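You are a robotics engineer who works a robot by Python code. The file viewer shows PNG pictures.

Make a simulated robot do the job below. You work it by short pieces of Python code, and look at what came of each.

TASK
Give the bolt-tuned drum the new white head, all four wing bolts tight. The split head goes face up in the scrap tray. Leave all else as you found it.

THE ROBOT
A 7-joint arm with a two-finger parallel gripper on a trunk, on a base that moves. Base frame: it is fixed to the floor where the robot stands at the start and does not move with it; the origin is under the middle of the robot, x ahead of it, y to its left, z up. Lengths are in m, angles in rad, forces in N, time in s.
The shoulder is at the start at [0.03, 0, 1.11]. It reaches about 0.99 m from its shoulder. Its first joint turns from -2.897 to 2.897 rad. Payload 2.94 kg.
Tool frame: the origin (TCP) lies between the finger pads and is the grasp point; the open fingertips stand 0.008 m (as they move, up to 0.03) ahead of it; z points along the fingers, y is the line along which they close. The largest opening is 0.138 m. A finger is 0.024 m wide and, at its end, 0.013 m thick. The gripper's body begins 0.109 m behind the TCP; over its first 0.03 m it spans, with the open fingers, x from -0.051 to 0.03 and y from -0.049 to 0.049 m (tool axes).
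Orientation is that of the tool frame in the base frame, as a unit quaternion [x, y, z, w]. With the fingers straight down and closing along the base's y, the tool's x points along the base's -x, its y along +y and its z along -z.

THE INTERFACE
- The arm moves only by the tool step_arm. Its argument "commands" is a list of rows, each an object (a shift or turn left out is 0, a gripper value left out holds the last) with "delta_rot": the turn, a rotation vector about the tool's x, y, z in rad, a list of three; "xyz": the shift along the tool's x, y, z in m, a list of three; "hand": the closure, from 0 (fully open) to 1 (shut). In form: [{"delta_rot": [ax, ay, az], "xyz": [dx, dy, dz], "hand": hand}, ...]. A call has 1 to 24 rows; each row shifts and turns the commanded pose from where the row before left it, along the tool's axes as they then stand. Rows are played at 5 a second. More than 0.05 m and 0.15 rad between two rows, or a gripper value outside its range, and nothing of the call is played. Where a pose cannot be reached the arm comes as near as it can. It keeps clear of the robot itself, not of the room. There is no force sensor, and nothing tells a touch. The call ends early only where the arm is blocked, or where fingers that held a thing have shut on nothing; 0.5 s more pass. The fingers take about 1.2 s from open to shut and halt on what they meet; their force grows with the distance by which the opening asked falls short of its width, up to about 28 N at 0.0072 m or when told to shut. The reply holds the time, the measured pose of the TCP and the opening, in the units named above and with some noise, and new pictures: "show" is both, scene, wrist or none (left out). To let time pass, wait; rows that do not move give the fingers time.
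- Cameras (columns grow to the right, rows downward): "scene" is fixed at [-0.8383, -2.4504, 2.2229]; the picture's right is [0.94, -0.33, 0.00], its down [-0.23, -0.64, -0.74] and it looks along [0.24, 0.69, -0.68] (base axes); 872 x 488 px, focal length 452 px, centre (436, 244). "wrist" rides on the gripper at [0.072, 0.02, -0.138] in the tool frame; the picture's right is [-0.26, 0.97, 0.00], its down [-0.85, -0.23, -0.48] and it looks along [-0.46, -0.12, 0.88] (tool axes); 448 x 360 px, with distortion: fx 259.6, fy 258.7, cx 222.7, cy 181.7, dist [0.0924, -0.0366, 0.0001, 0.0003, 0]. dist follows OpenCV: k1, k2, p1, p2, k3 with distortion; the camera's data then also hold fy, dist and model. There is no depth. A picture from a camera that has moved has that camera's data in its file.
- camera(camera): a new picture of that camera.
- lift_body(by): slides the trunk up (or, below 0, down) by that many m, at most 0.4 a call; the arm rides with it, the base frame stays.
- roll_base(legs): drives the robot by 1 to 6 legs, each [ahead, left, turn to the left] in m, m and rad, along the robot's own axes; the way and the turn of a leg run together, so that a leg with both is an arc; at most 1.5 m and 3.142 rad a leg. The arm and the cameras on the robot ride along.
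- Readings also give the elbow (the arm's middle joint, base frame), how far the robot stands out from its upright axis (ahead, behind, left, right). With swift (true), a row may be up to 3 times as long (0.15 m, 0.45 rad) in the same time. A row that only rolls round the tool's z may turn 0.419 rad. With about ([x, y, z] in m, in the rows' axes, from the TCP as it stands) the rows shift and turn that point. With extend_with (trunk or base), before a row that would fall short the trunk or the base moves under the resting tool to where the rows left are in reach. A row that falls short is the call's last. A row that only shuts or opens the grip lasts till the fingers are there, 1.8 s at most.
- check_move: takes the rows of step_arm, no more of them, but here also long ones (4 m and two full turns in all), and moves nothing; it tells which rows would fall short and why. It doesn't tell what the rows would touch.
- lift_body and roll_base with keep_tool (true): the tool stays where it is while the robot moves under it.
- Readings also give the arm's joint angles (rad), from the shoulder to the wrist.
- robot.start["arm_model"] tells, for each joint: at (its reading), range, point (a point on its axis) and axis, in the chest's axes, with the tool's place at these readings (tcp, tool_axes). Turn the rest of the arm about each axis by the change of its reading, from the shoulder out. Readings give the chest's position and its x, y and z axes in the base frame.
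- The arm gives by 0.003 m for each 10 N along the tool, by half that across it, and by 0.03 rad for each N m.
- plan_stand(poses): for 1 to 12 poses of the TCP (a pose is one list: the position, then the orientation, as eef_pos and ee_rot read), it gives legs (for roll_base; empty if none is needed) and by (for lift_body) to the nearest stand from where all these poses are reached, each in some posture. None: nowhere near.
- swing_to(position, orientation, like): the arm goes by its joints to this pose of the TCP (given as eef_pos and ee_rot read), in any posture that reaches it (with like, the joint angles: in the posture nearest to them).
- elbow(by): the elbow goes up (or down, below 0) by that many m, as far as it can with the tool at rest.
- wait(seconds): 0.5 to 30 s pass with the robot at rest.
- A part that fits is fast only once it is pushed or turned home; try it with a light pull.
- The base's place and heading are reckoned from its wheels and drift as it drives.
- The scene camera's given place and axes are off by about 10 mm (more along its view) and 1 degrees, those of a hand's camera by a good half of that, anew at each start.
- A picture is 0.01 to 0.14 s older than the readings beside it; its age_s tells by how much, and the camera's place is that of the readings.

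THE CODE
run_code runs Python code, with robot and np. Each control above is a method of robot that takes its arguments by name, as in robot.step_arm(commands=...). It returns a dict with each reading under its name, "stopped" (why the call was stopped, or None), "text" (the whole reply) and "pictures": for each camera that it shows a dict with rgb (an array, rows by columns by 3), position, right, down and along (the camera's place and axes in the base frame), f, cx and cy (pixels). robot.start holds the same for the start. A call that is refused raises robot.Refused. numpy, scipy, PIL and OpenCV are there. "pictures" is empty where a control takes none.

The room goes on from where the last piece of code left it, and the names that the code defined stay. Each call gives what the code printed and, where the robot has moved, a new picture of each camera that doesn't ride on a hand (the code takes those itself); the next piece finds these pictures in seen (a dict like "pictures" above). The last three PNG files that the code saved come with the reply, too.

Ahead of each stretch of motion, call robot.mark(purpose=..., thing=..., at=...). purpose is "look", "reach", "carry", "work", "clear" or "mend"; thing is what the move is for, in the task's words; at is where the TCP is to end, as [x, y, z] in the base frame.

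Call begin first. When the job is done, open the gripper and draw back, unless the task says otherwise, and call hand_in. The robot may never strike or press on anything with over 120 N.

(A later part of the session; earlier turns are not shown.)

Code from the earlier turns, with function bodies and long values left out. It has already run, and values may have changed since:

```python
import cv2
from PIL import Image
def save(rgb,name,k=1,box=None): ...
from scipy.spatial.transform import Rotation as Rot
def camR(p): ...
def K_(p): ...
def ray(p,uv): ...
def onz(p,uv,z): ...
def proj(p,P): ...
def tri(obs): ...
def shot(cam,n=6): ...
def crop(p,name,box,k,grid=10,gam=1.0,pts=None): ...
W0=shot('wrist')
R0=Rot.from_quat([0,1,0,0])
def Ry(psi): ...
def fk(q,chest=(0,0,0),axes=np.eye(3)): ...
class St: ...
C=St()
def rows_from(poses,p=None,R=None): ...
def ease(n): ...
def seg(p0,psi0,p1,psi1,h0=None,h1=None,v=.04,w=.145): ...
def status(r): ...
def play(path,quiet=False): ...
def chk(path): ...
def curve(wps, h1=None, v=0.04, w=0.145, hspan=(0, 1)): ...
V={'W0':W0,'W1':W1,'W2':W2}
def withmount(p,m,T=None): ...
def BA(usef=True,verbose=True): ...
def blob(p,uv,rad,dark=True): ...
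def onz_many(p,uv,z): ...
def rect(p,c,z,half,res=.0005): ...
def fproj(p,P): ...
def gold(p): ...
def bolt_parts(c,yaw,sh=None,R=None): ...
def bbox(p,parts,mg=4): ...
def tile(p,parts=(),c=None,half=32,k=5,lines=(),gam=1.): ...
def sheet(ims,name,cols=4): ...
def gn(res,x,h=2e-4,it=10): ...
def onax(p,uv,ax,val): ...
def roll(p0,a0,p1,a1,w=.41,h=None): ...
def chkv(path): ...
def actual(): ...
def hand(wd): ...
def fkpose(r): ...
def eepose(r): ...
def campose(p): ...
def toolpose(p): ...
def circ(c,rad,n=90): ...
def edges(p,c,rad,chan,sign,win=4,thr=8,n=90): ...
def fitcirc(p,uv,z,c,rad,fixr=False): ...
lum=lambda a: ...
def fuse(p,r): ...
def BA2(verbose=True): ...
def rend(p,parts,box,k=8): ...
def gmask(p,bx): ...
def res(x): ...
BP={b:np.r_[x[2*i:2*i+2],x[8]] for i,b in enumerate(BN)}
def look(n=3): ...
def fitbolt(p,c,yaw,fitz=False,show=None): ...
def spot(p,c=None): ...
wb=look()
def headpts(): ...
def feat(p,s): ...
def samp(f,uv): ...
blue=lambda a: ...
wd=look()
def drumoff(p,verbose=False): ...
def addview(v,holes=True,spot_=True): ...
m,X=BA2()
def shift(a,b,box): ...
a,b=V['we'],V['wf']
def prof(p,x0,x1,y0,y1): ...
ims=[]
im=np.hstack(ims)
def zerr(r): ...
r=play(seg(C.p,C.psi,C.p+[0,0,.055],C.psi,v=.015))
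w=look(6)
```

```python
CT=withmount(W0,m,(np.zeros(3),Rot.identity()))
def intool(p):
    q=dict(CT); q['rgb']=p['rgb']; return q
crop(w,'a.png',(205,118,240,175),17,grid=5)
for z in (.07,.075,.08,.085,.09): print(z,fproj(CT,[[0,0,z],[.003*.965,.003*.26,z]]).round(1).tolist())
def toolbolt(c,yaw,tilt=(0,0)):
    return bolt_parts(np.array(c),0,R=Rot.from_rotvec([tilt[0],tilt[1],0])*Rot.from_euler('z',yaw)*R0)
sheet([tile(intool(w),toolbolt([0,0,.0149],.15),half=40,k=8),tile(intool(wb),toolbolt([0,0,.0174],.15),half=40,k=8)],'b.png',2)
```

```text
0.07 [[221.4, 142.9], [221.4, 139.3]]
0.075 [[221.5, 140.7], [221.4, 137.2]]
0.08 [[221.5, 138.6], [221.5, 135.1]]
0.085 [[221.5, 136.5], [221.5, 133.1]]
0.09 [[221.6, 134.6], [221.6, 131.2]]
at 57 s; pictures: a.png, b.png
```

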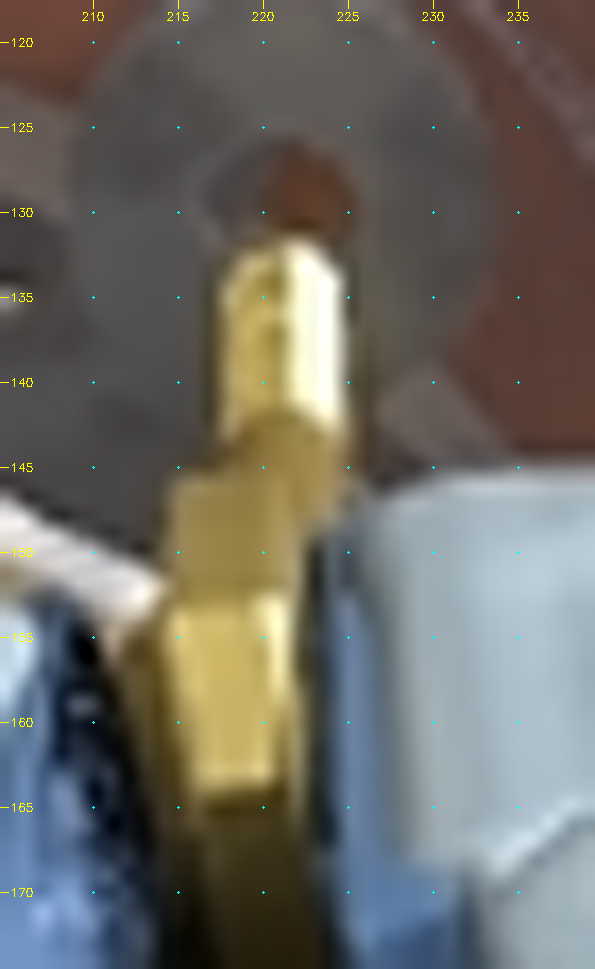

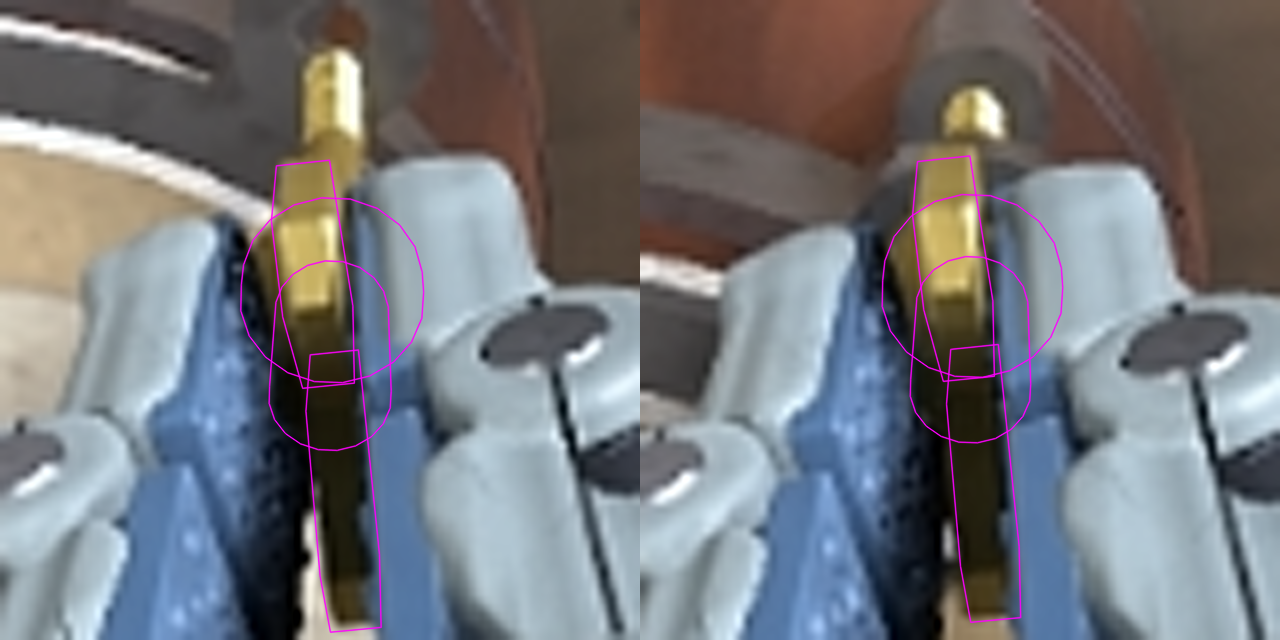

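```python
H={k:X[k].copy() for k in ['h1','h2','h3','h4']}
h=H['h1']
pa=curve([([.415,.078,1.115],.25),([h[0]+.0005,h[1]+.0005,1.04],.25),([h[0]+.0005,h[1]+.0005,.924],.25)])
chk(pa)
r=play(pa)
w=look(6); V['wi']=w
crop(w,'a.png',(195,108,250,165),17,grid=5,pts=fproj(w,h))
crop(w,'b.png',(0,0,448,360),2.5,grid=20,pts=fproj(w,list(H.values())),gam=.8)
```

```text
every row is in reach
t 59.2 pos [0.3982 0.1053 0.9234] err mm [-0.  -1.5 -0.6] rot err [ 0.    -0.002  0.003] psi 0.250 grip 0.0098 q [ 0.39  0.38  0.77  2.17 -0.4   0.73  0.39] stopped None
  fused [0.3987 0.1056 0.9235] off mm [ 0.4 -1.2 -0.5] rot [ 0.0002 -0.0026  0.0022]
at 59 s; pictures: scene, a.png, b.png
```

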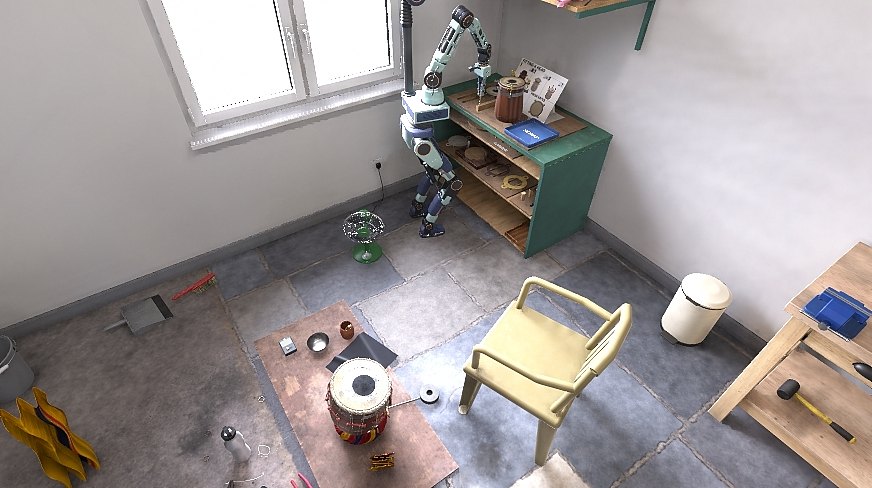

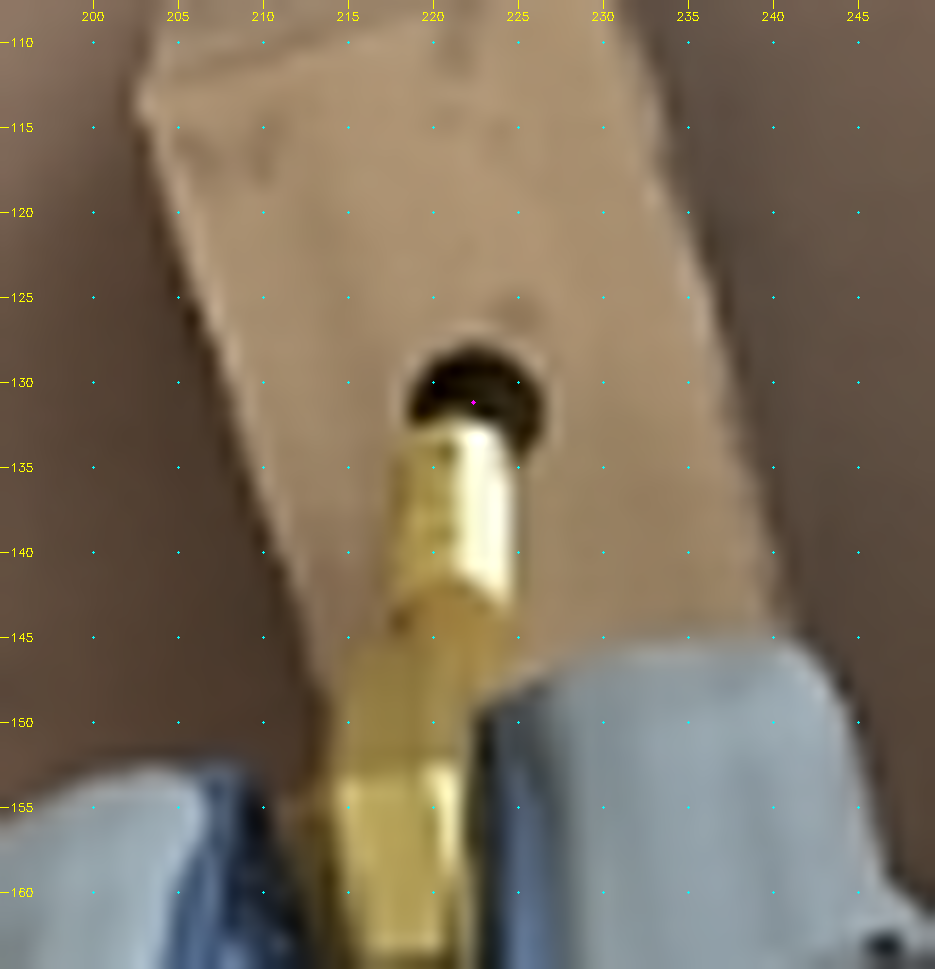

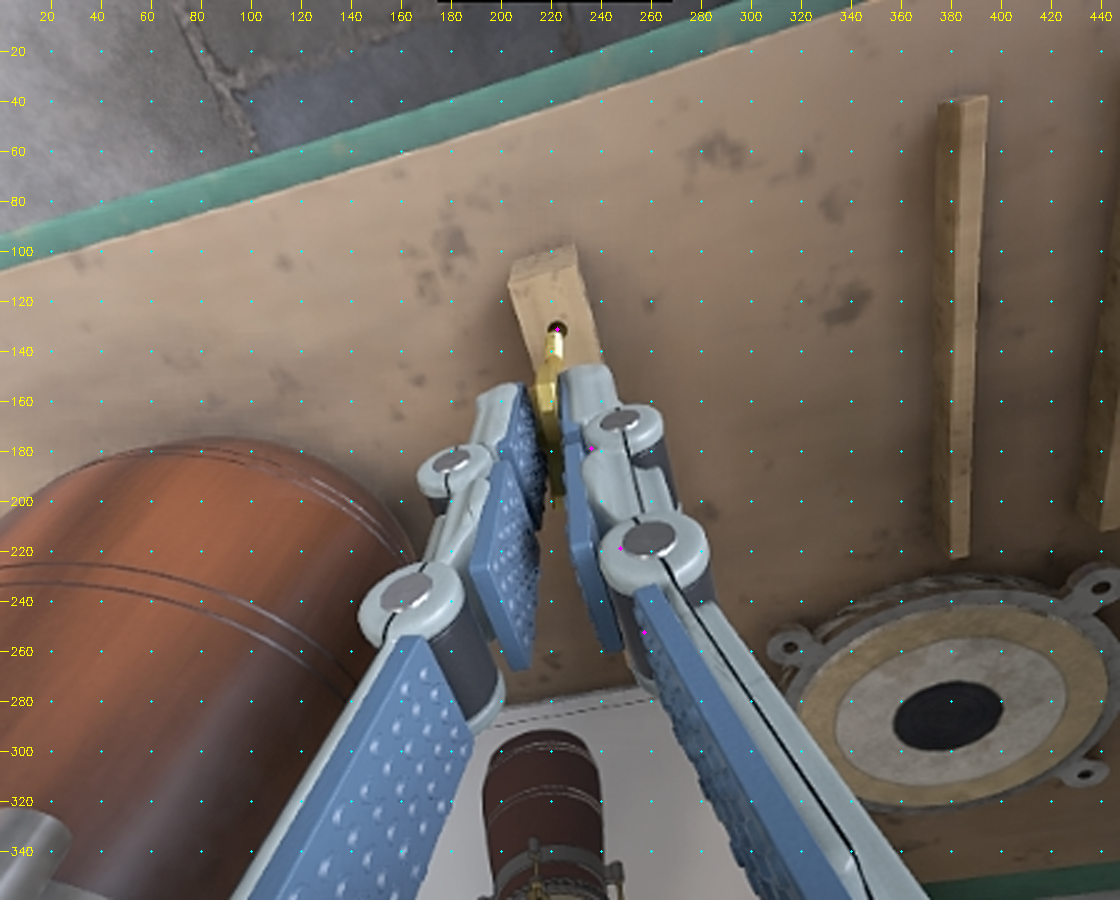

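```python
def tipworld(p,uv,L):
    t=onax(CT,uv,2,L); return p['T'][0]+p['T'][1].apply(t),t
tp,t=tipworld(w,(221.2,135.1),.087); hp=onz(w,(222.5,131.8),h[2]); d=hp-tp; print(t,d*1000)
r=play(seg(C.p,C.psi,C.p+[d[0],d[1],d[2]+.0015],C.psi,v=.005))
w=look(6)
crop(w,'a.png',(195,108,250,165),17,grid=5,pts=fproj(w,h))
```

```text
[ 0.0006 -0.0001  0.087 ] [-0.0051  1.0748 -8.6029]
t 60.1 pos [0.3983 0.1068 0.9168] err mm [ 0.1 -1.  -0.1] rot err [ 0.    -0.002  0.003] psi 0.250 grip 0.0098 q [ 0.38  0.4   0.75  2.17 -0.42  0.71  0.41] stopped None
  fused [0.3983 0.1065 0.9165] off mm [ 0.1 -1.3 -0.4] rot [ 0.0006 -0.0022  0.0019]
at 60 s; pictures: scene, a.png
```

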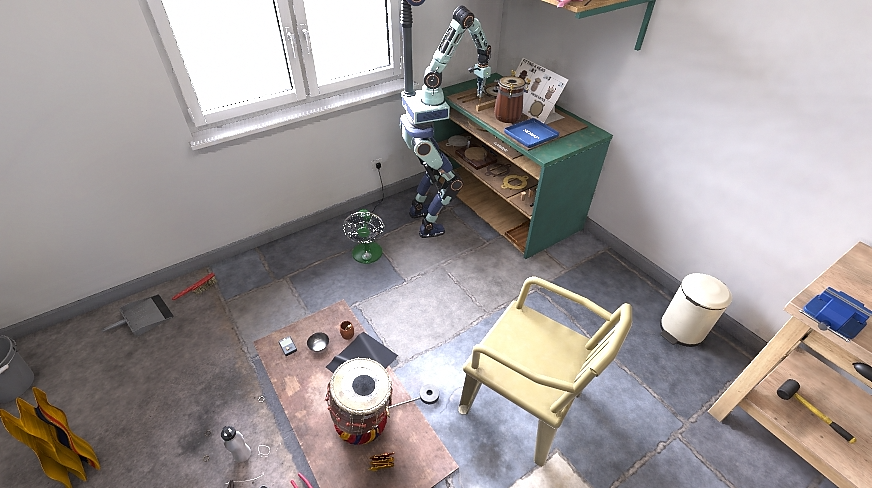

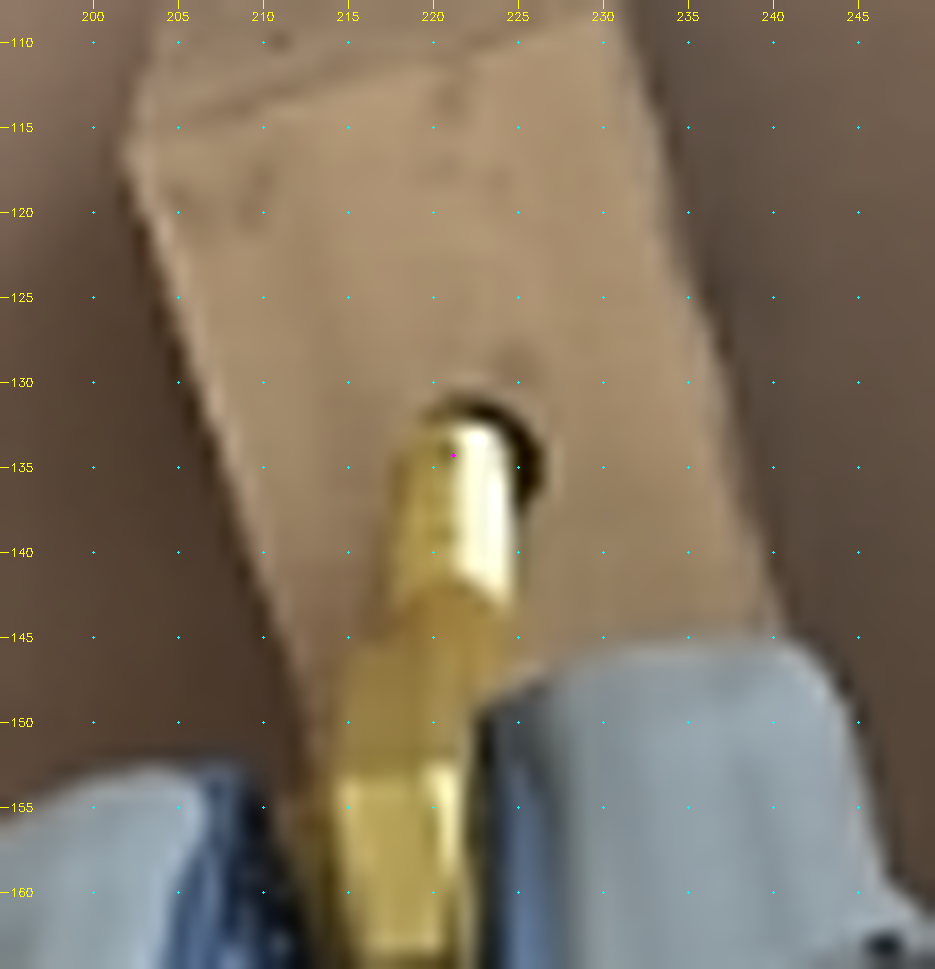

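```python
tp,t=tipworld(w,(221.2,135.1),.087); hp=onz(w,(222.3,134.8),h[2]); d=hp-tp; print(t,d*1000)
w_prev=w
r=play(seg(C.p,C.psi,C.p+[d[0],d[1],-.0005],C.psi,v=.005))
w=look(6); print(shift(w_prev,w,(195,100,240,129)))
crop(w,'a.png',(195,108,250,165),17,grid=5,pts=fproj(w,h))
```

```text
[ 0.0006 -0.0001  0.087 ] [ 0.3128  0.9236 -1.6365]
t 60.4 pos [0.3996 0.1072 0.9149] err mm [ 1.1 -1.6 -1.5] rot err [ 0.    -0.002  0.003] psi 0.250 grip 0.0098 q [ 0.37  0.4   0.75  2.17 -0.42  0.71  0.41] stopped None
  fused [0.3988 0.1071 0.9155] off mm [ 0.3 -1.7 -0.9] rot [ 0.0004 -0.0017  0.002 ]
(array([-1.21, -0.22], dtype=float32), 0.936)
at 60 s; pictures: scene, a.png
```

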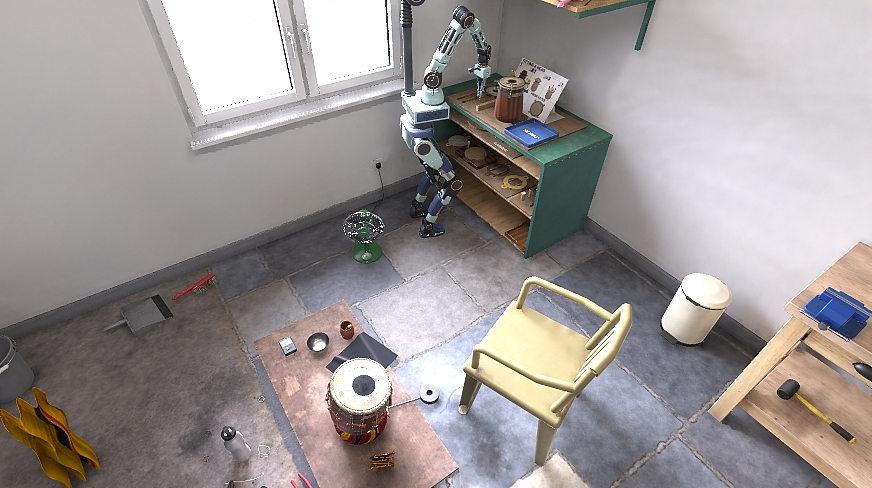

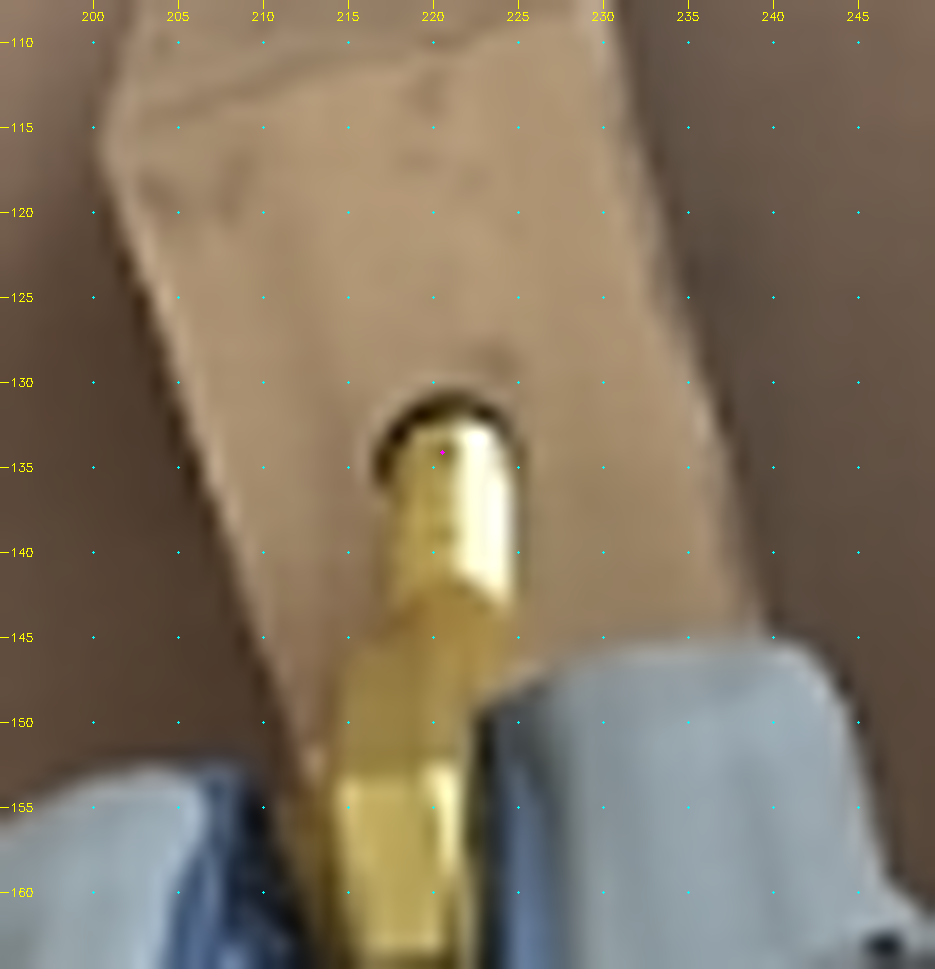

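```python
w_prev=w
r=play(seg(C.p,C.psi,C.p+[0,0,-.007],C.psi,v=.004))
w=look(4); print(zerr(r),shift(w_prev,w,(195,100,240,129)),shift(w_prev,w,(213,143,224,168)))
crop(w,'a.png',(195,108,250,165),12,grid=5,pts=fproj(w,h))
```

```text
t 61.2 pos [0.3978 0.1062 0.9083] err mm [-0.7 -2.6 -1.1] rot err [ 0.    -0.002  0.003] psi 0.250 grip 0.0098 q [ 0.36  0.41  0.74  2.18 -0.44  0.7   0.43] stopped None
  fused [0.3981 0.1066 0.9082] off mm [-0.4 -2.2 -1.2] rot [ 0.0002 -0.0018  0.0024]
-1.1606215025719013 (array([0.07, 1.93], dtype=float32), 0.977) (array([-0.02,  0.04], dtype=float32), 0.995)
at 61 s; pictures: scene, a.png
```

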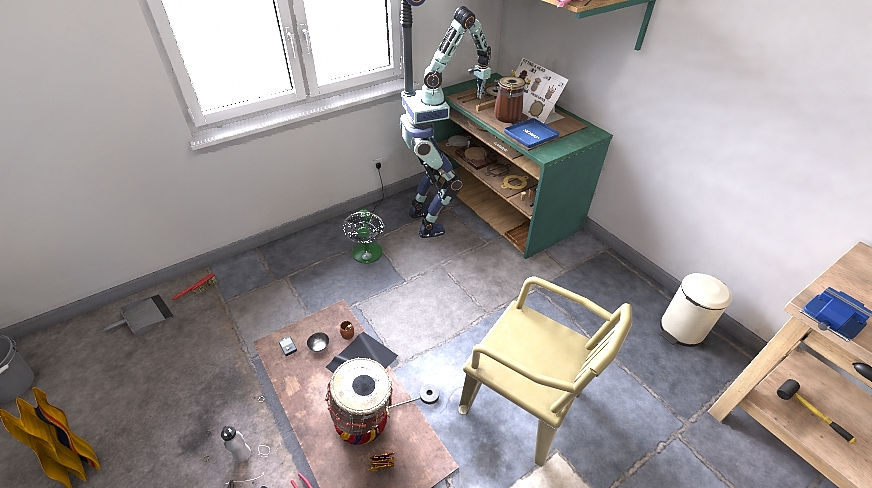

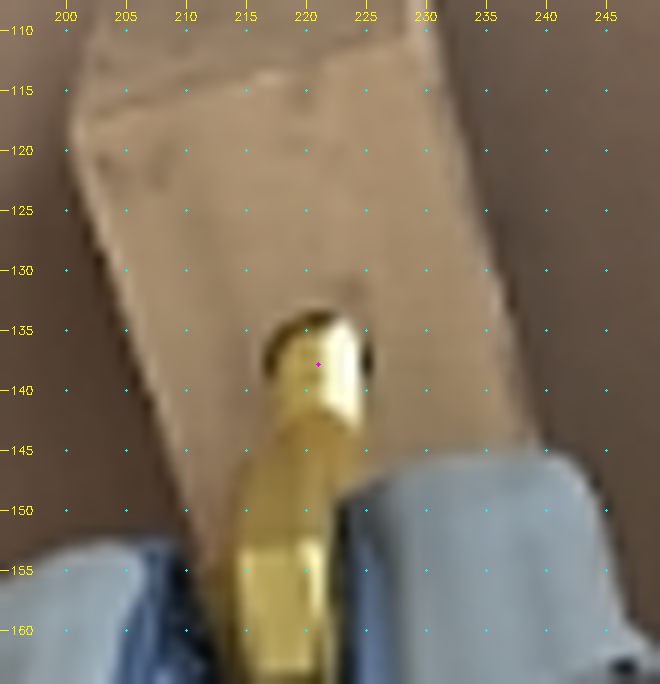

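```python
for dz in (-.014,-.008):
    r=play(seg(C.p,C.psi,C.p+[0,0,dz],C.psi,v=.006))
    w=look(3); sb=shift(w_prev,w,(213,143,224,168)); print(zerr(r),sb)
    if zerr(r)>.8 or abs(sb[0][1])>.4: break
crop(w,'a.png',(195,108,250,165),12,grid=5,pts=fproj(w,h))
V['wj']=w
crop(w,'b.png',(290,220,448,360),7,grid=10,gam=.7)
```

```text
t 62.2 pos [0.3988 0.1078 0.8946] err mm [ 0.3 -1.  -0.8] rot err [ 0.    -0.002  0.003] psi 0.250 grip 0.0098 q [ 0.33  0.44  0.7   2.18 -0.47  0.66  0.46] stopped None
  fused [0.3986 0.1079 0.8944] off mm [ 0.1 -0.9 -1. ] rot [-0.     -0.0015  0.0024]
-1.153382240080436 (array([-0.02,  0.5 ], dtype=float32), 0.957)
at 62 s; pictures: scene, a.png, b.png
```

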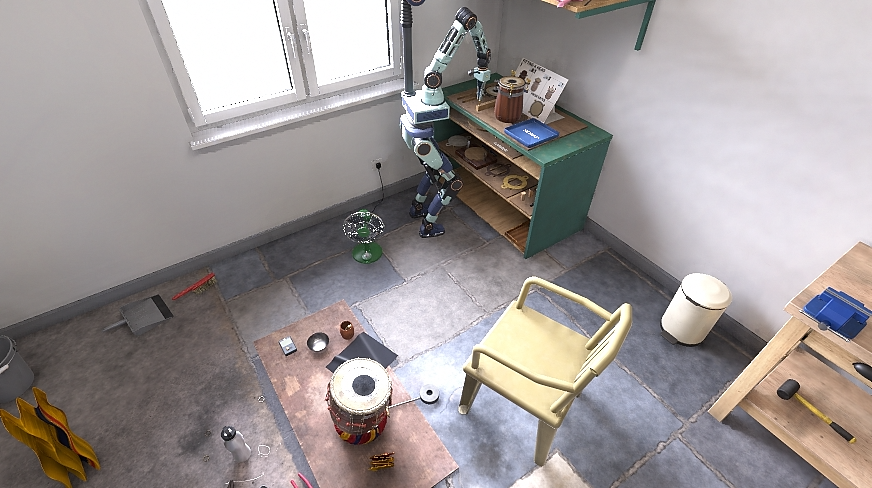

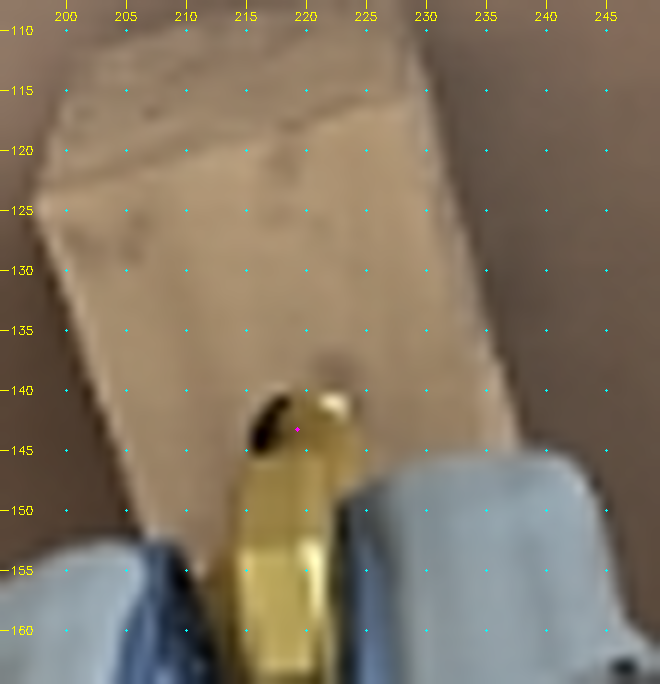

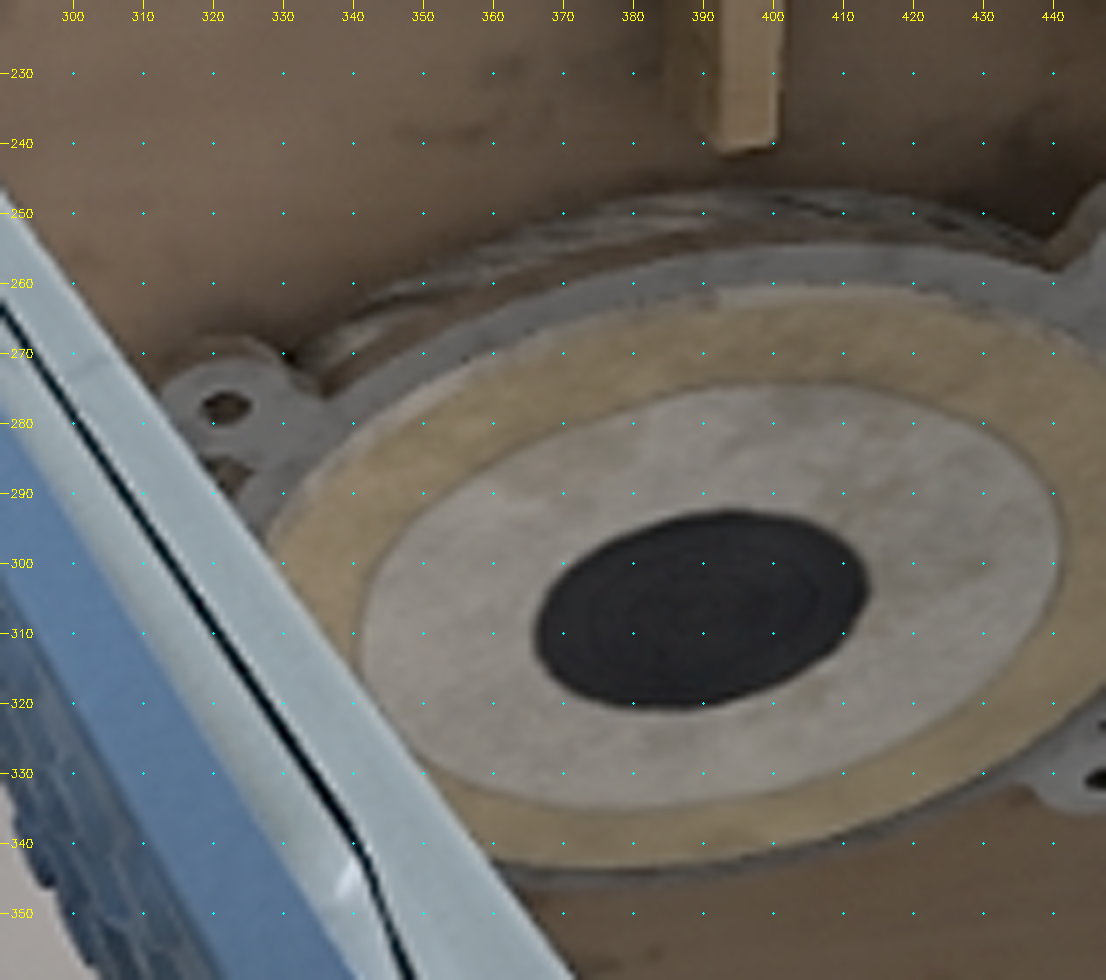

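```python
r=play(seg(C.p,C.psi,C.p+[-.0001,-.001,-.010],C.psi,v=.005))
w=look(3); sb=shift(w_prev,w,(213,149,224,168)); print(zerr(r),sb)
crop(w,'a.png',(195,108,250,165),12,grid=5,pts=fproj(w,h))
```

```text
t 63.5 pos [0.3973 0.106  0.8844] err mm [-1.1 -1.8 -1. ] rot err [ 0.    -0.002  0.003] psi 0.250 grip 0.0098 q [ 0.31  0.46  0.68  2.19 -0.5   0.64  0.48] stopped None
  fused [0.3974 0.1063 0.8841] off mm [-1.  -1.5 -1.3] rot [ 0.0002 -0.0021  0.0028]
-1.291760822508481 (array([ 0.01, -0.01], dtype=float32), 0.996)
at 63 s; pictures: scene, a.png
```

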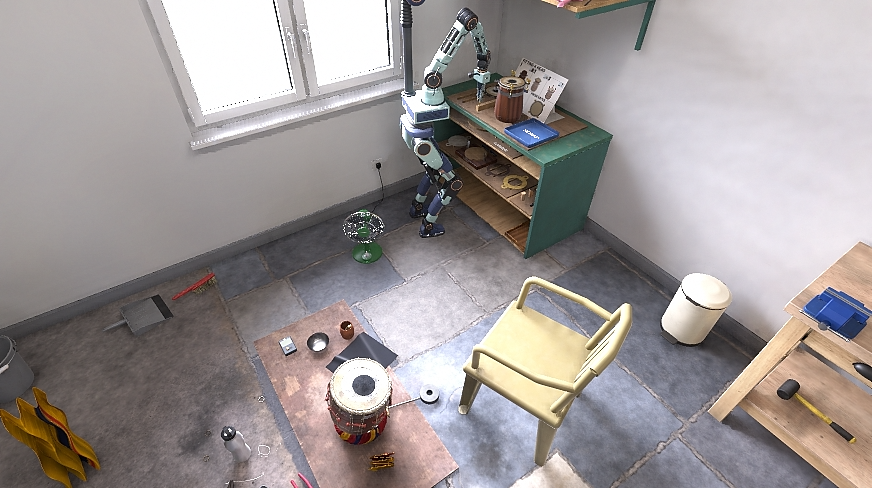

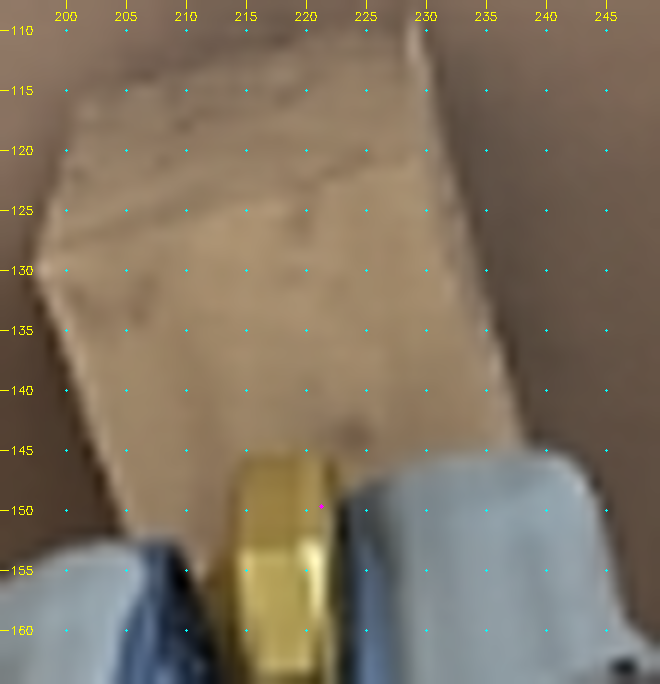

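```python
robot.mark(purpose='clear',thing='near-left wing bolt',at=list(C.p+[0,0,.06]))
w_prev=w
r=play([(C.p,C.psi,hand(.028))])
w=look(4); V['wk']=w
b=BP['bNR']
robot.mark(purpose='reach',thing='near-right wing bolt',at=[b[0],b[1],1.07])
pa=curve([(C.p+[0,0,.07],.25),([.405,.09,1.10],-.25),([.44,-.02,1.135],-.75),([b[0],b[1],1.115],-1.25),([b[0]+.0003,b[1]+.0008,1.092],-1.312)])
chk(pa); r=play(pa)
w2=look(4); c,yw,cs=fitbolt(w2,b,1.83); print(c,yw,'rel mm',(c-w2['T'][0])*1000,drumoff(w2))
sheet([tile(w,bolt_parts(np.r_[H['h1'][:2],.7915+.0713],.1),half=40,k=7),tile(w2,bolt_parts(c,yw),half=40,k=7)],'a.png',2)
```

```text
t 64.0 pos [0.3974 0.1059 0.8844] err mm [-1.  -1.9 -1. ] rot err [ 0.    -0.004  0.003] psi 0.250 grip 0.0281 q [ 0.31  0.46  0.68  2.19 -0.5   0.63  0.48] stopped None
  fused [0.3975 0.1063 0.8841] off mm [-0.9 -1.5 -1.3] rot [ 0.0006 -0.0033  0.0028]
every row is in reach
t 67.7 pos [ 0.4847 -0.1265  1.0901] err mm [-0.3 -0.6 -1.9] rot err [-0.003  0.002 -0.001] psi -1.312 grip 0.0281 q [ 0.69  0.31  0.52  1.63 -0.16  1.24  1.18] stopped None
  fused [ 0.4847 -0.1268  1.0903] off mm [-0.3 -1.  -1.7] rot [-0.0028  0.0027 -0.0002]
[ 0.4852 -0.128   1.0527] 1.8178947748038385 rel mm [  0.4858  -1.2035 -37.6693] [array([ -0.8,  -1.3, 113. ]), array([-0.5, -1.1, 54. ])]
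at 68 s; pictures: scene, a.png
```

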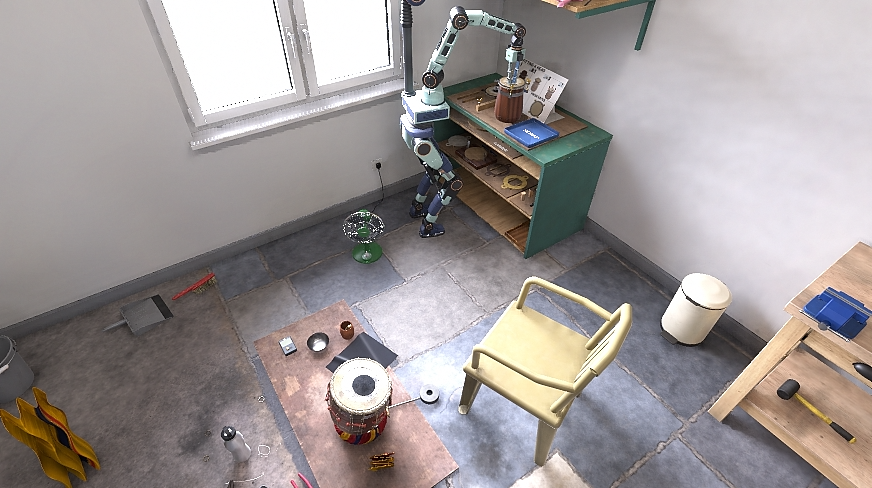

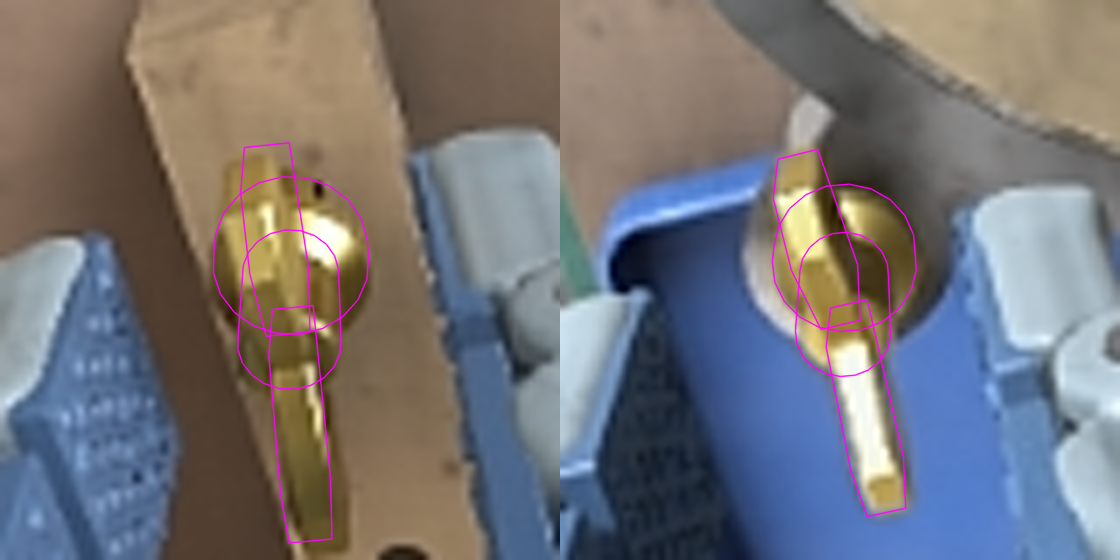

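```python
def approach(b,w2,z=1.0708,yaw=1.83):
    c,yw,cs=fitbolt(w2,b,yaw); d=c-w2['T'][0]
    r=play(seg(C.p,C.psi,[C.p[0]+d[0],C.p[1]+d[1],z],C.psi,v=.012))
    w=look(4); c,yw,cs=fitbolt(w,b,yaw,show='a.png'); print(c,yw,'rel mm',(c-w['T'][0])*1000,drumoff(w),'cmd',C.p)
    return w,c-w['T'][0]
w,d=approach(BP['bNR'],w2)
P=C.p
chkv([(P,a,None) for a in [0,1.5,3.0,1,-1,-3.15]])
```

```text
t 68.6 pos [ 0.4843 -0.1264  1.0699] err mm [-1.1  0.7 -0.9] rot err [-0.004  0.001  0.002] psi -1.312 grip 0.0281 q [ 0.68  0.32  0.52  1.68 -0.17  1.19  1.18] stopped None
  fused [ 0.4842 -0.1267  1.0695] off mm [-1.2  0.4 -1.3] rot [-0.003   0.0025  0.0026]
[ 0.4849 -0.1279  1.0527] 1.821535088500903 rel mm [  0.7143  -1.2078 -16.8046] [array([ -1.1,  -1.1, 106. ]), array([-0.8, -1.1, 53. ])] cmd [ 0.4854 -0.1271  1.0708]
every row is in reach
at 69 s; pictures: scene, a.png
```

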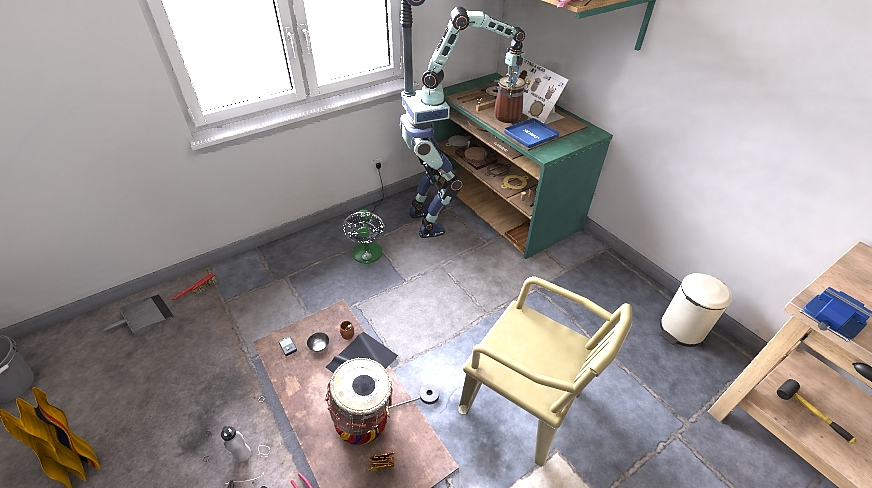

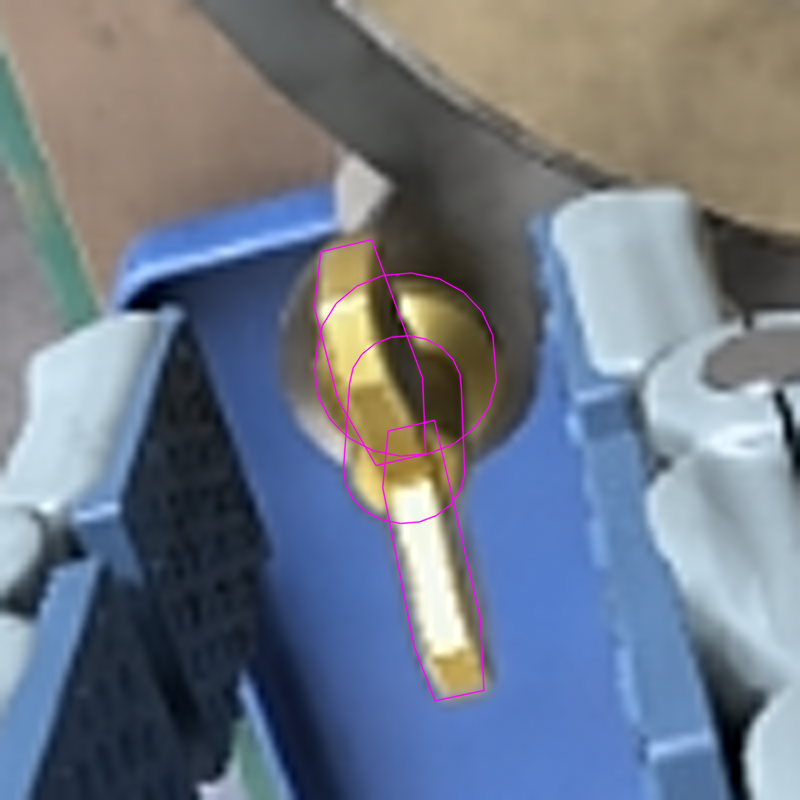

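```python
OPEN=hand(.047)
def unscrew(name,cxy,d,lo,hi,z0=1.0712,end=.25):
    robot.mark(purpose='work',thing=name,at=[cxy[0],cxy[1],z0+.007])
    pg=np.r_[C.p[:2]+d[:2],z0]; P=lambda dz:np.r_[cxy,z0+dz]
    r=play([(pg,C.psi,None),(pg,C.psi,1.)]+roll(pg,C.psi,P(.001),hi))
    if r['stopped']: return r
    for k in range(1,5):
        w=look(1); o=drumoff(w); print('   drum',o)
        if len(o) and np.abs(o[-1][:2]).max()>3 and o[-1][2]>40: print('drum moved?'); return r
        p=P(.001*k)
        r=play([(C.p,hi,OPEN)]+roll(C.p,hi,p,lo)+[(p,lo,None),(p,lo,1.)])
        if r['stopped'] or not .007<r['grip_width']<.013: return r
        r=play(roll(p,lo,P(.001*k+.001),hi) if k<4 else roll(p,lo,P(.008),end))
        if r['stopped']: return r
    print('zerr',zerr(r)); return r
r=unscrew('near-right wing bolt',np.array([.4852,-.1276]),d*.9,-3.15,3.0)
w=look(3); print(drumoff(w))
sheet([tile(w,c=w['T'][0]-[0,0,.03],half=50,k=6)],'a.png',1)
```

```text
t 72.3 pos [ 0.4851 -0.128   1.0705] err mm [-0.1 -0.4 -1.7] rot err [-0.002 -0.002  0.006] psi 3.000 grip 0.0095 q [ 1.22  0.72  1.42  1.67 -0.72  1.4  -2.69] stopped None
  fused [ 0.4853 -0.1284  1.0706] off mm [ 0.1 -0.8 -1.6] rot [-0.0023 -0.0023  0.0048]
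   drum [array([ -0.7,  -1.2, 179. ]), array([-0.3, -1.3, 94. ])]
t 77.6 pos [ 0.4841 -0.1285  1.0705] err mm [-1.1 -0.9 -1.7] rot err [ 0.002 -0.002  0.   ] psi -3.150 grip 0.0095 q [ 0.47  0.3   0.23  1.67 -0.07  1.18  2.93] stopped None
t 81.6 pos [ 0.4847 -0.1281  1.0713] err mm [-0.5 -0.5 -1.9] rot err [-0.002  0.     0.008] psi 3.000 grip 0.0095 q [ 1.21  0.7   1.4   1.67 -0.7   1.39 -2.71] stopped None
  fused [ 0.4851 -0.1284  1.0718] off mm [-0.1 -0.8 -1.4] rot [-0.0022  0.0002  0.0081]
   drum [array([ -0.9,  -1.4, 167. ]), array([-0.4, -1.5, 86. ])]
t 86.9 pos [ 0.4852 -0.1282  1.0715] err mm [ 0.  -0.6 -1.7] rot err [0.    0.    0.002] psi -3.150 grip 0.0095 q [ 0.44  0.3   0.2   1.67 -0.06  1.18  2.92] stopped None
t 90.7 pos [ 0.4858 -0.1285  1.0725] err mm [ 0.6 -0.9 -1.7] rot err [-0.004  0.     0.004] psi 3.000 grip 0.0095 q [ 1.21  0.7   1.41  1.67 -0.71  1.39 -2.7 ] stopped None
  fused [ 0.4854 -0.1289  1.0729] off mm [ 0.2 -1.3 -1.3] rot [-0.0053  0.0001  0.0043]
   drum [array([ -0.8,  -1.9, 173. ]), array([-0.4, -2.1, 82. ])]
t 95.8 pos [ 0.4847 -0.1289  1.0737] err mm [-0.5 -1.3 -0.5] rot err [-0.002  0.    -0.004] psi -3.150 grip 0.0095 q [ 0.43  0.3   0.2   1.66 -0.06  1.19  2.93] stopped None
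t 99.6 pos [ 0.4855 -0.1288  1.0747] err mm [ 0.3 -1.2 -0.5] rot err [-0.004 -0.002  0.008] psi 3.000 grip 0.0095 q [ 1.21  0.69  1.4   1.66 -0.69  1.39 -2.72] stopped None
  fused [ 0.4858 -0.1293  1.0748] off mm [ 0.6 -1.7 -0.4] rot [-0.0039 -0.001   0.006 ]
   drum [array([ -0.1,  -2.3, 168. ]), array([ 0.3, -2.4, 84. ])]
t 104.7 pos [ 0.4856 -0.129   1.0745] err mm [ 0.4 -1.4 -0.7] rot err [ 0.002 -0.002 -0.002] psi -3.150 grip 0.0095 q [ 0.44  0.29  0.21  1.66 -0.06  1.19  2.93] stopped None
t 107.4 pos [ 0.4847 -0.1285  1.0794] err mm [-0.5 -0.9  0.2] rot err [-0.002  0.002  0.003] psi 0.250 grip 0.0095 q [ 0.88  0.37  0.77  1.66 -0.27  1.23 -0.3 ] stopped None
zerr 0.7195059533706694
  fused [ 0.4847 -0.1285  1.0798] off mm [-0.5 -0.9  0.6] rot [-0.0031  0.001   0.003 ]
[array([ -0.8,  -2.2, 208. ]), array([ -0.7,  -2.1, 123. ])]
at 107 s; pictures: scene, a.png
```

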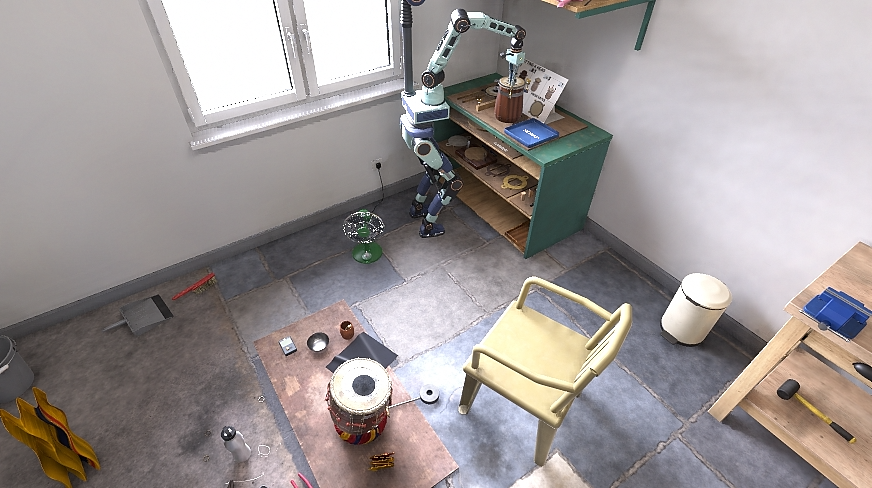

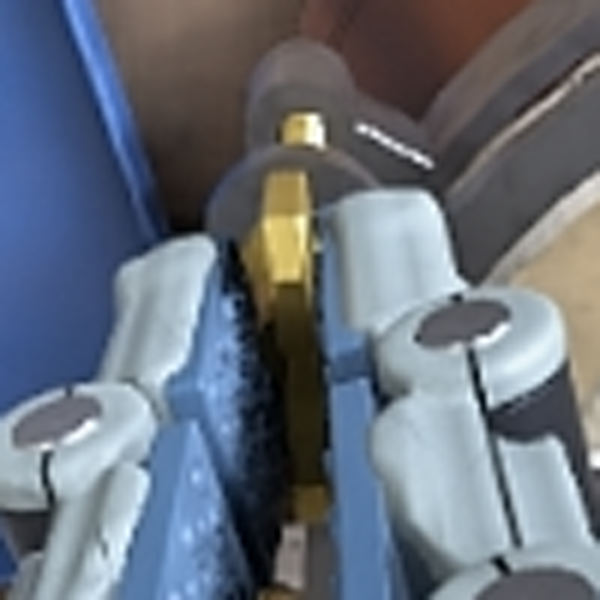

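```python
h=H['h2']
robot.mark(purpose='carry',thing='near-right wing bolt',at=[h[0],h[1],.886])
p0=C.p.copy()
up=seg(p0,.25,p0+[0,0,.045],.25,v=.015)[:-1]
sv=C.p; C.p=up[-1][0]
pa=up+curve([(p0+[0,0,.062],.25),([.455,.0,1.15],.25),([h[0],h[1]-.015,1.11],.25),([h[0]+.0005,h[1]+.001,1.04],.25),([h[0]+.0005,h[1]+.001,.924],.25)]); C.p=sv
chk(pa); r=play(pa)
w=look(6)
crop(w,'a.png',(195,108,250,165),17,grid=5,pts=fproj(w,h))
crop(w,'b.png',(0,0,448,360),2.5,grid=20,pts=fproj(w,list(H.values())),gam=.8)
```

```text
every row is in reach
t 111.3 pos [0.4466 0.1195 0.9218] err mm [ 0.3 -0.5 -2.2] rot err [-0.002  0.002  0.001] psi 0.250 grip 0.0095 q [ 0.35  0.52  0.77  2.   -0.49  0.82  0.45] stopped None
  fused [0.4463 0.1195 0.9222] off mm [-0.  -0.4 -1.8] rot [-0.0027  0.0019  0.0004]
at 111 s; pictures: scene, a.png, b.png
```

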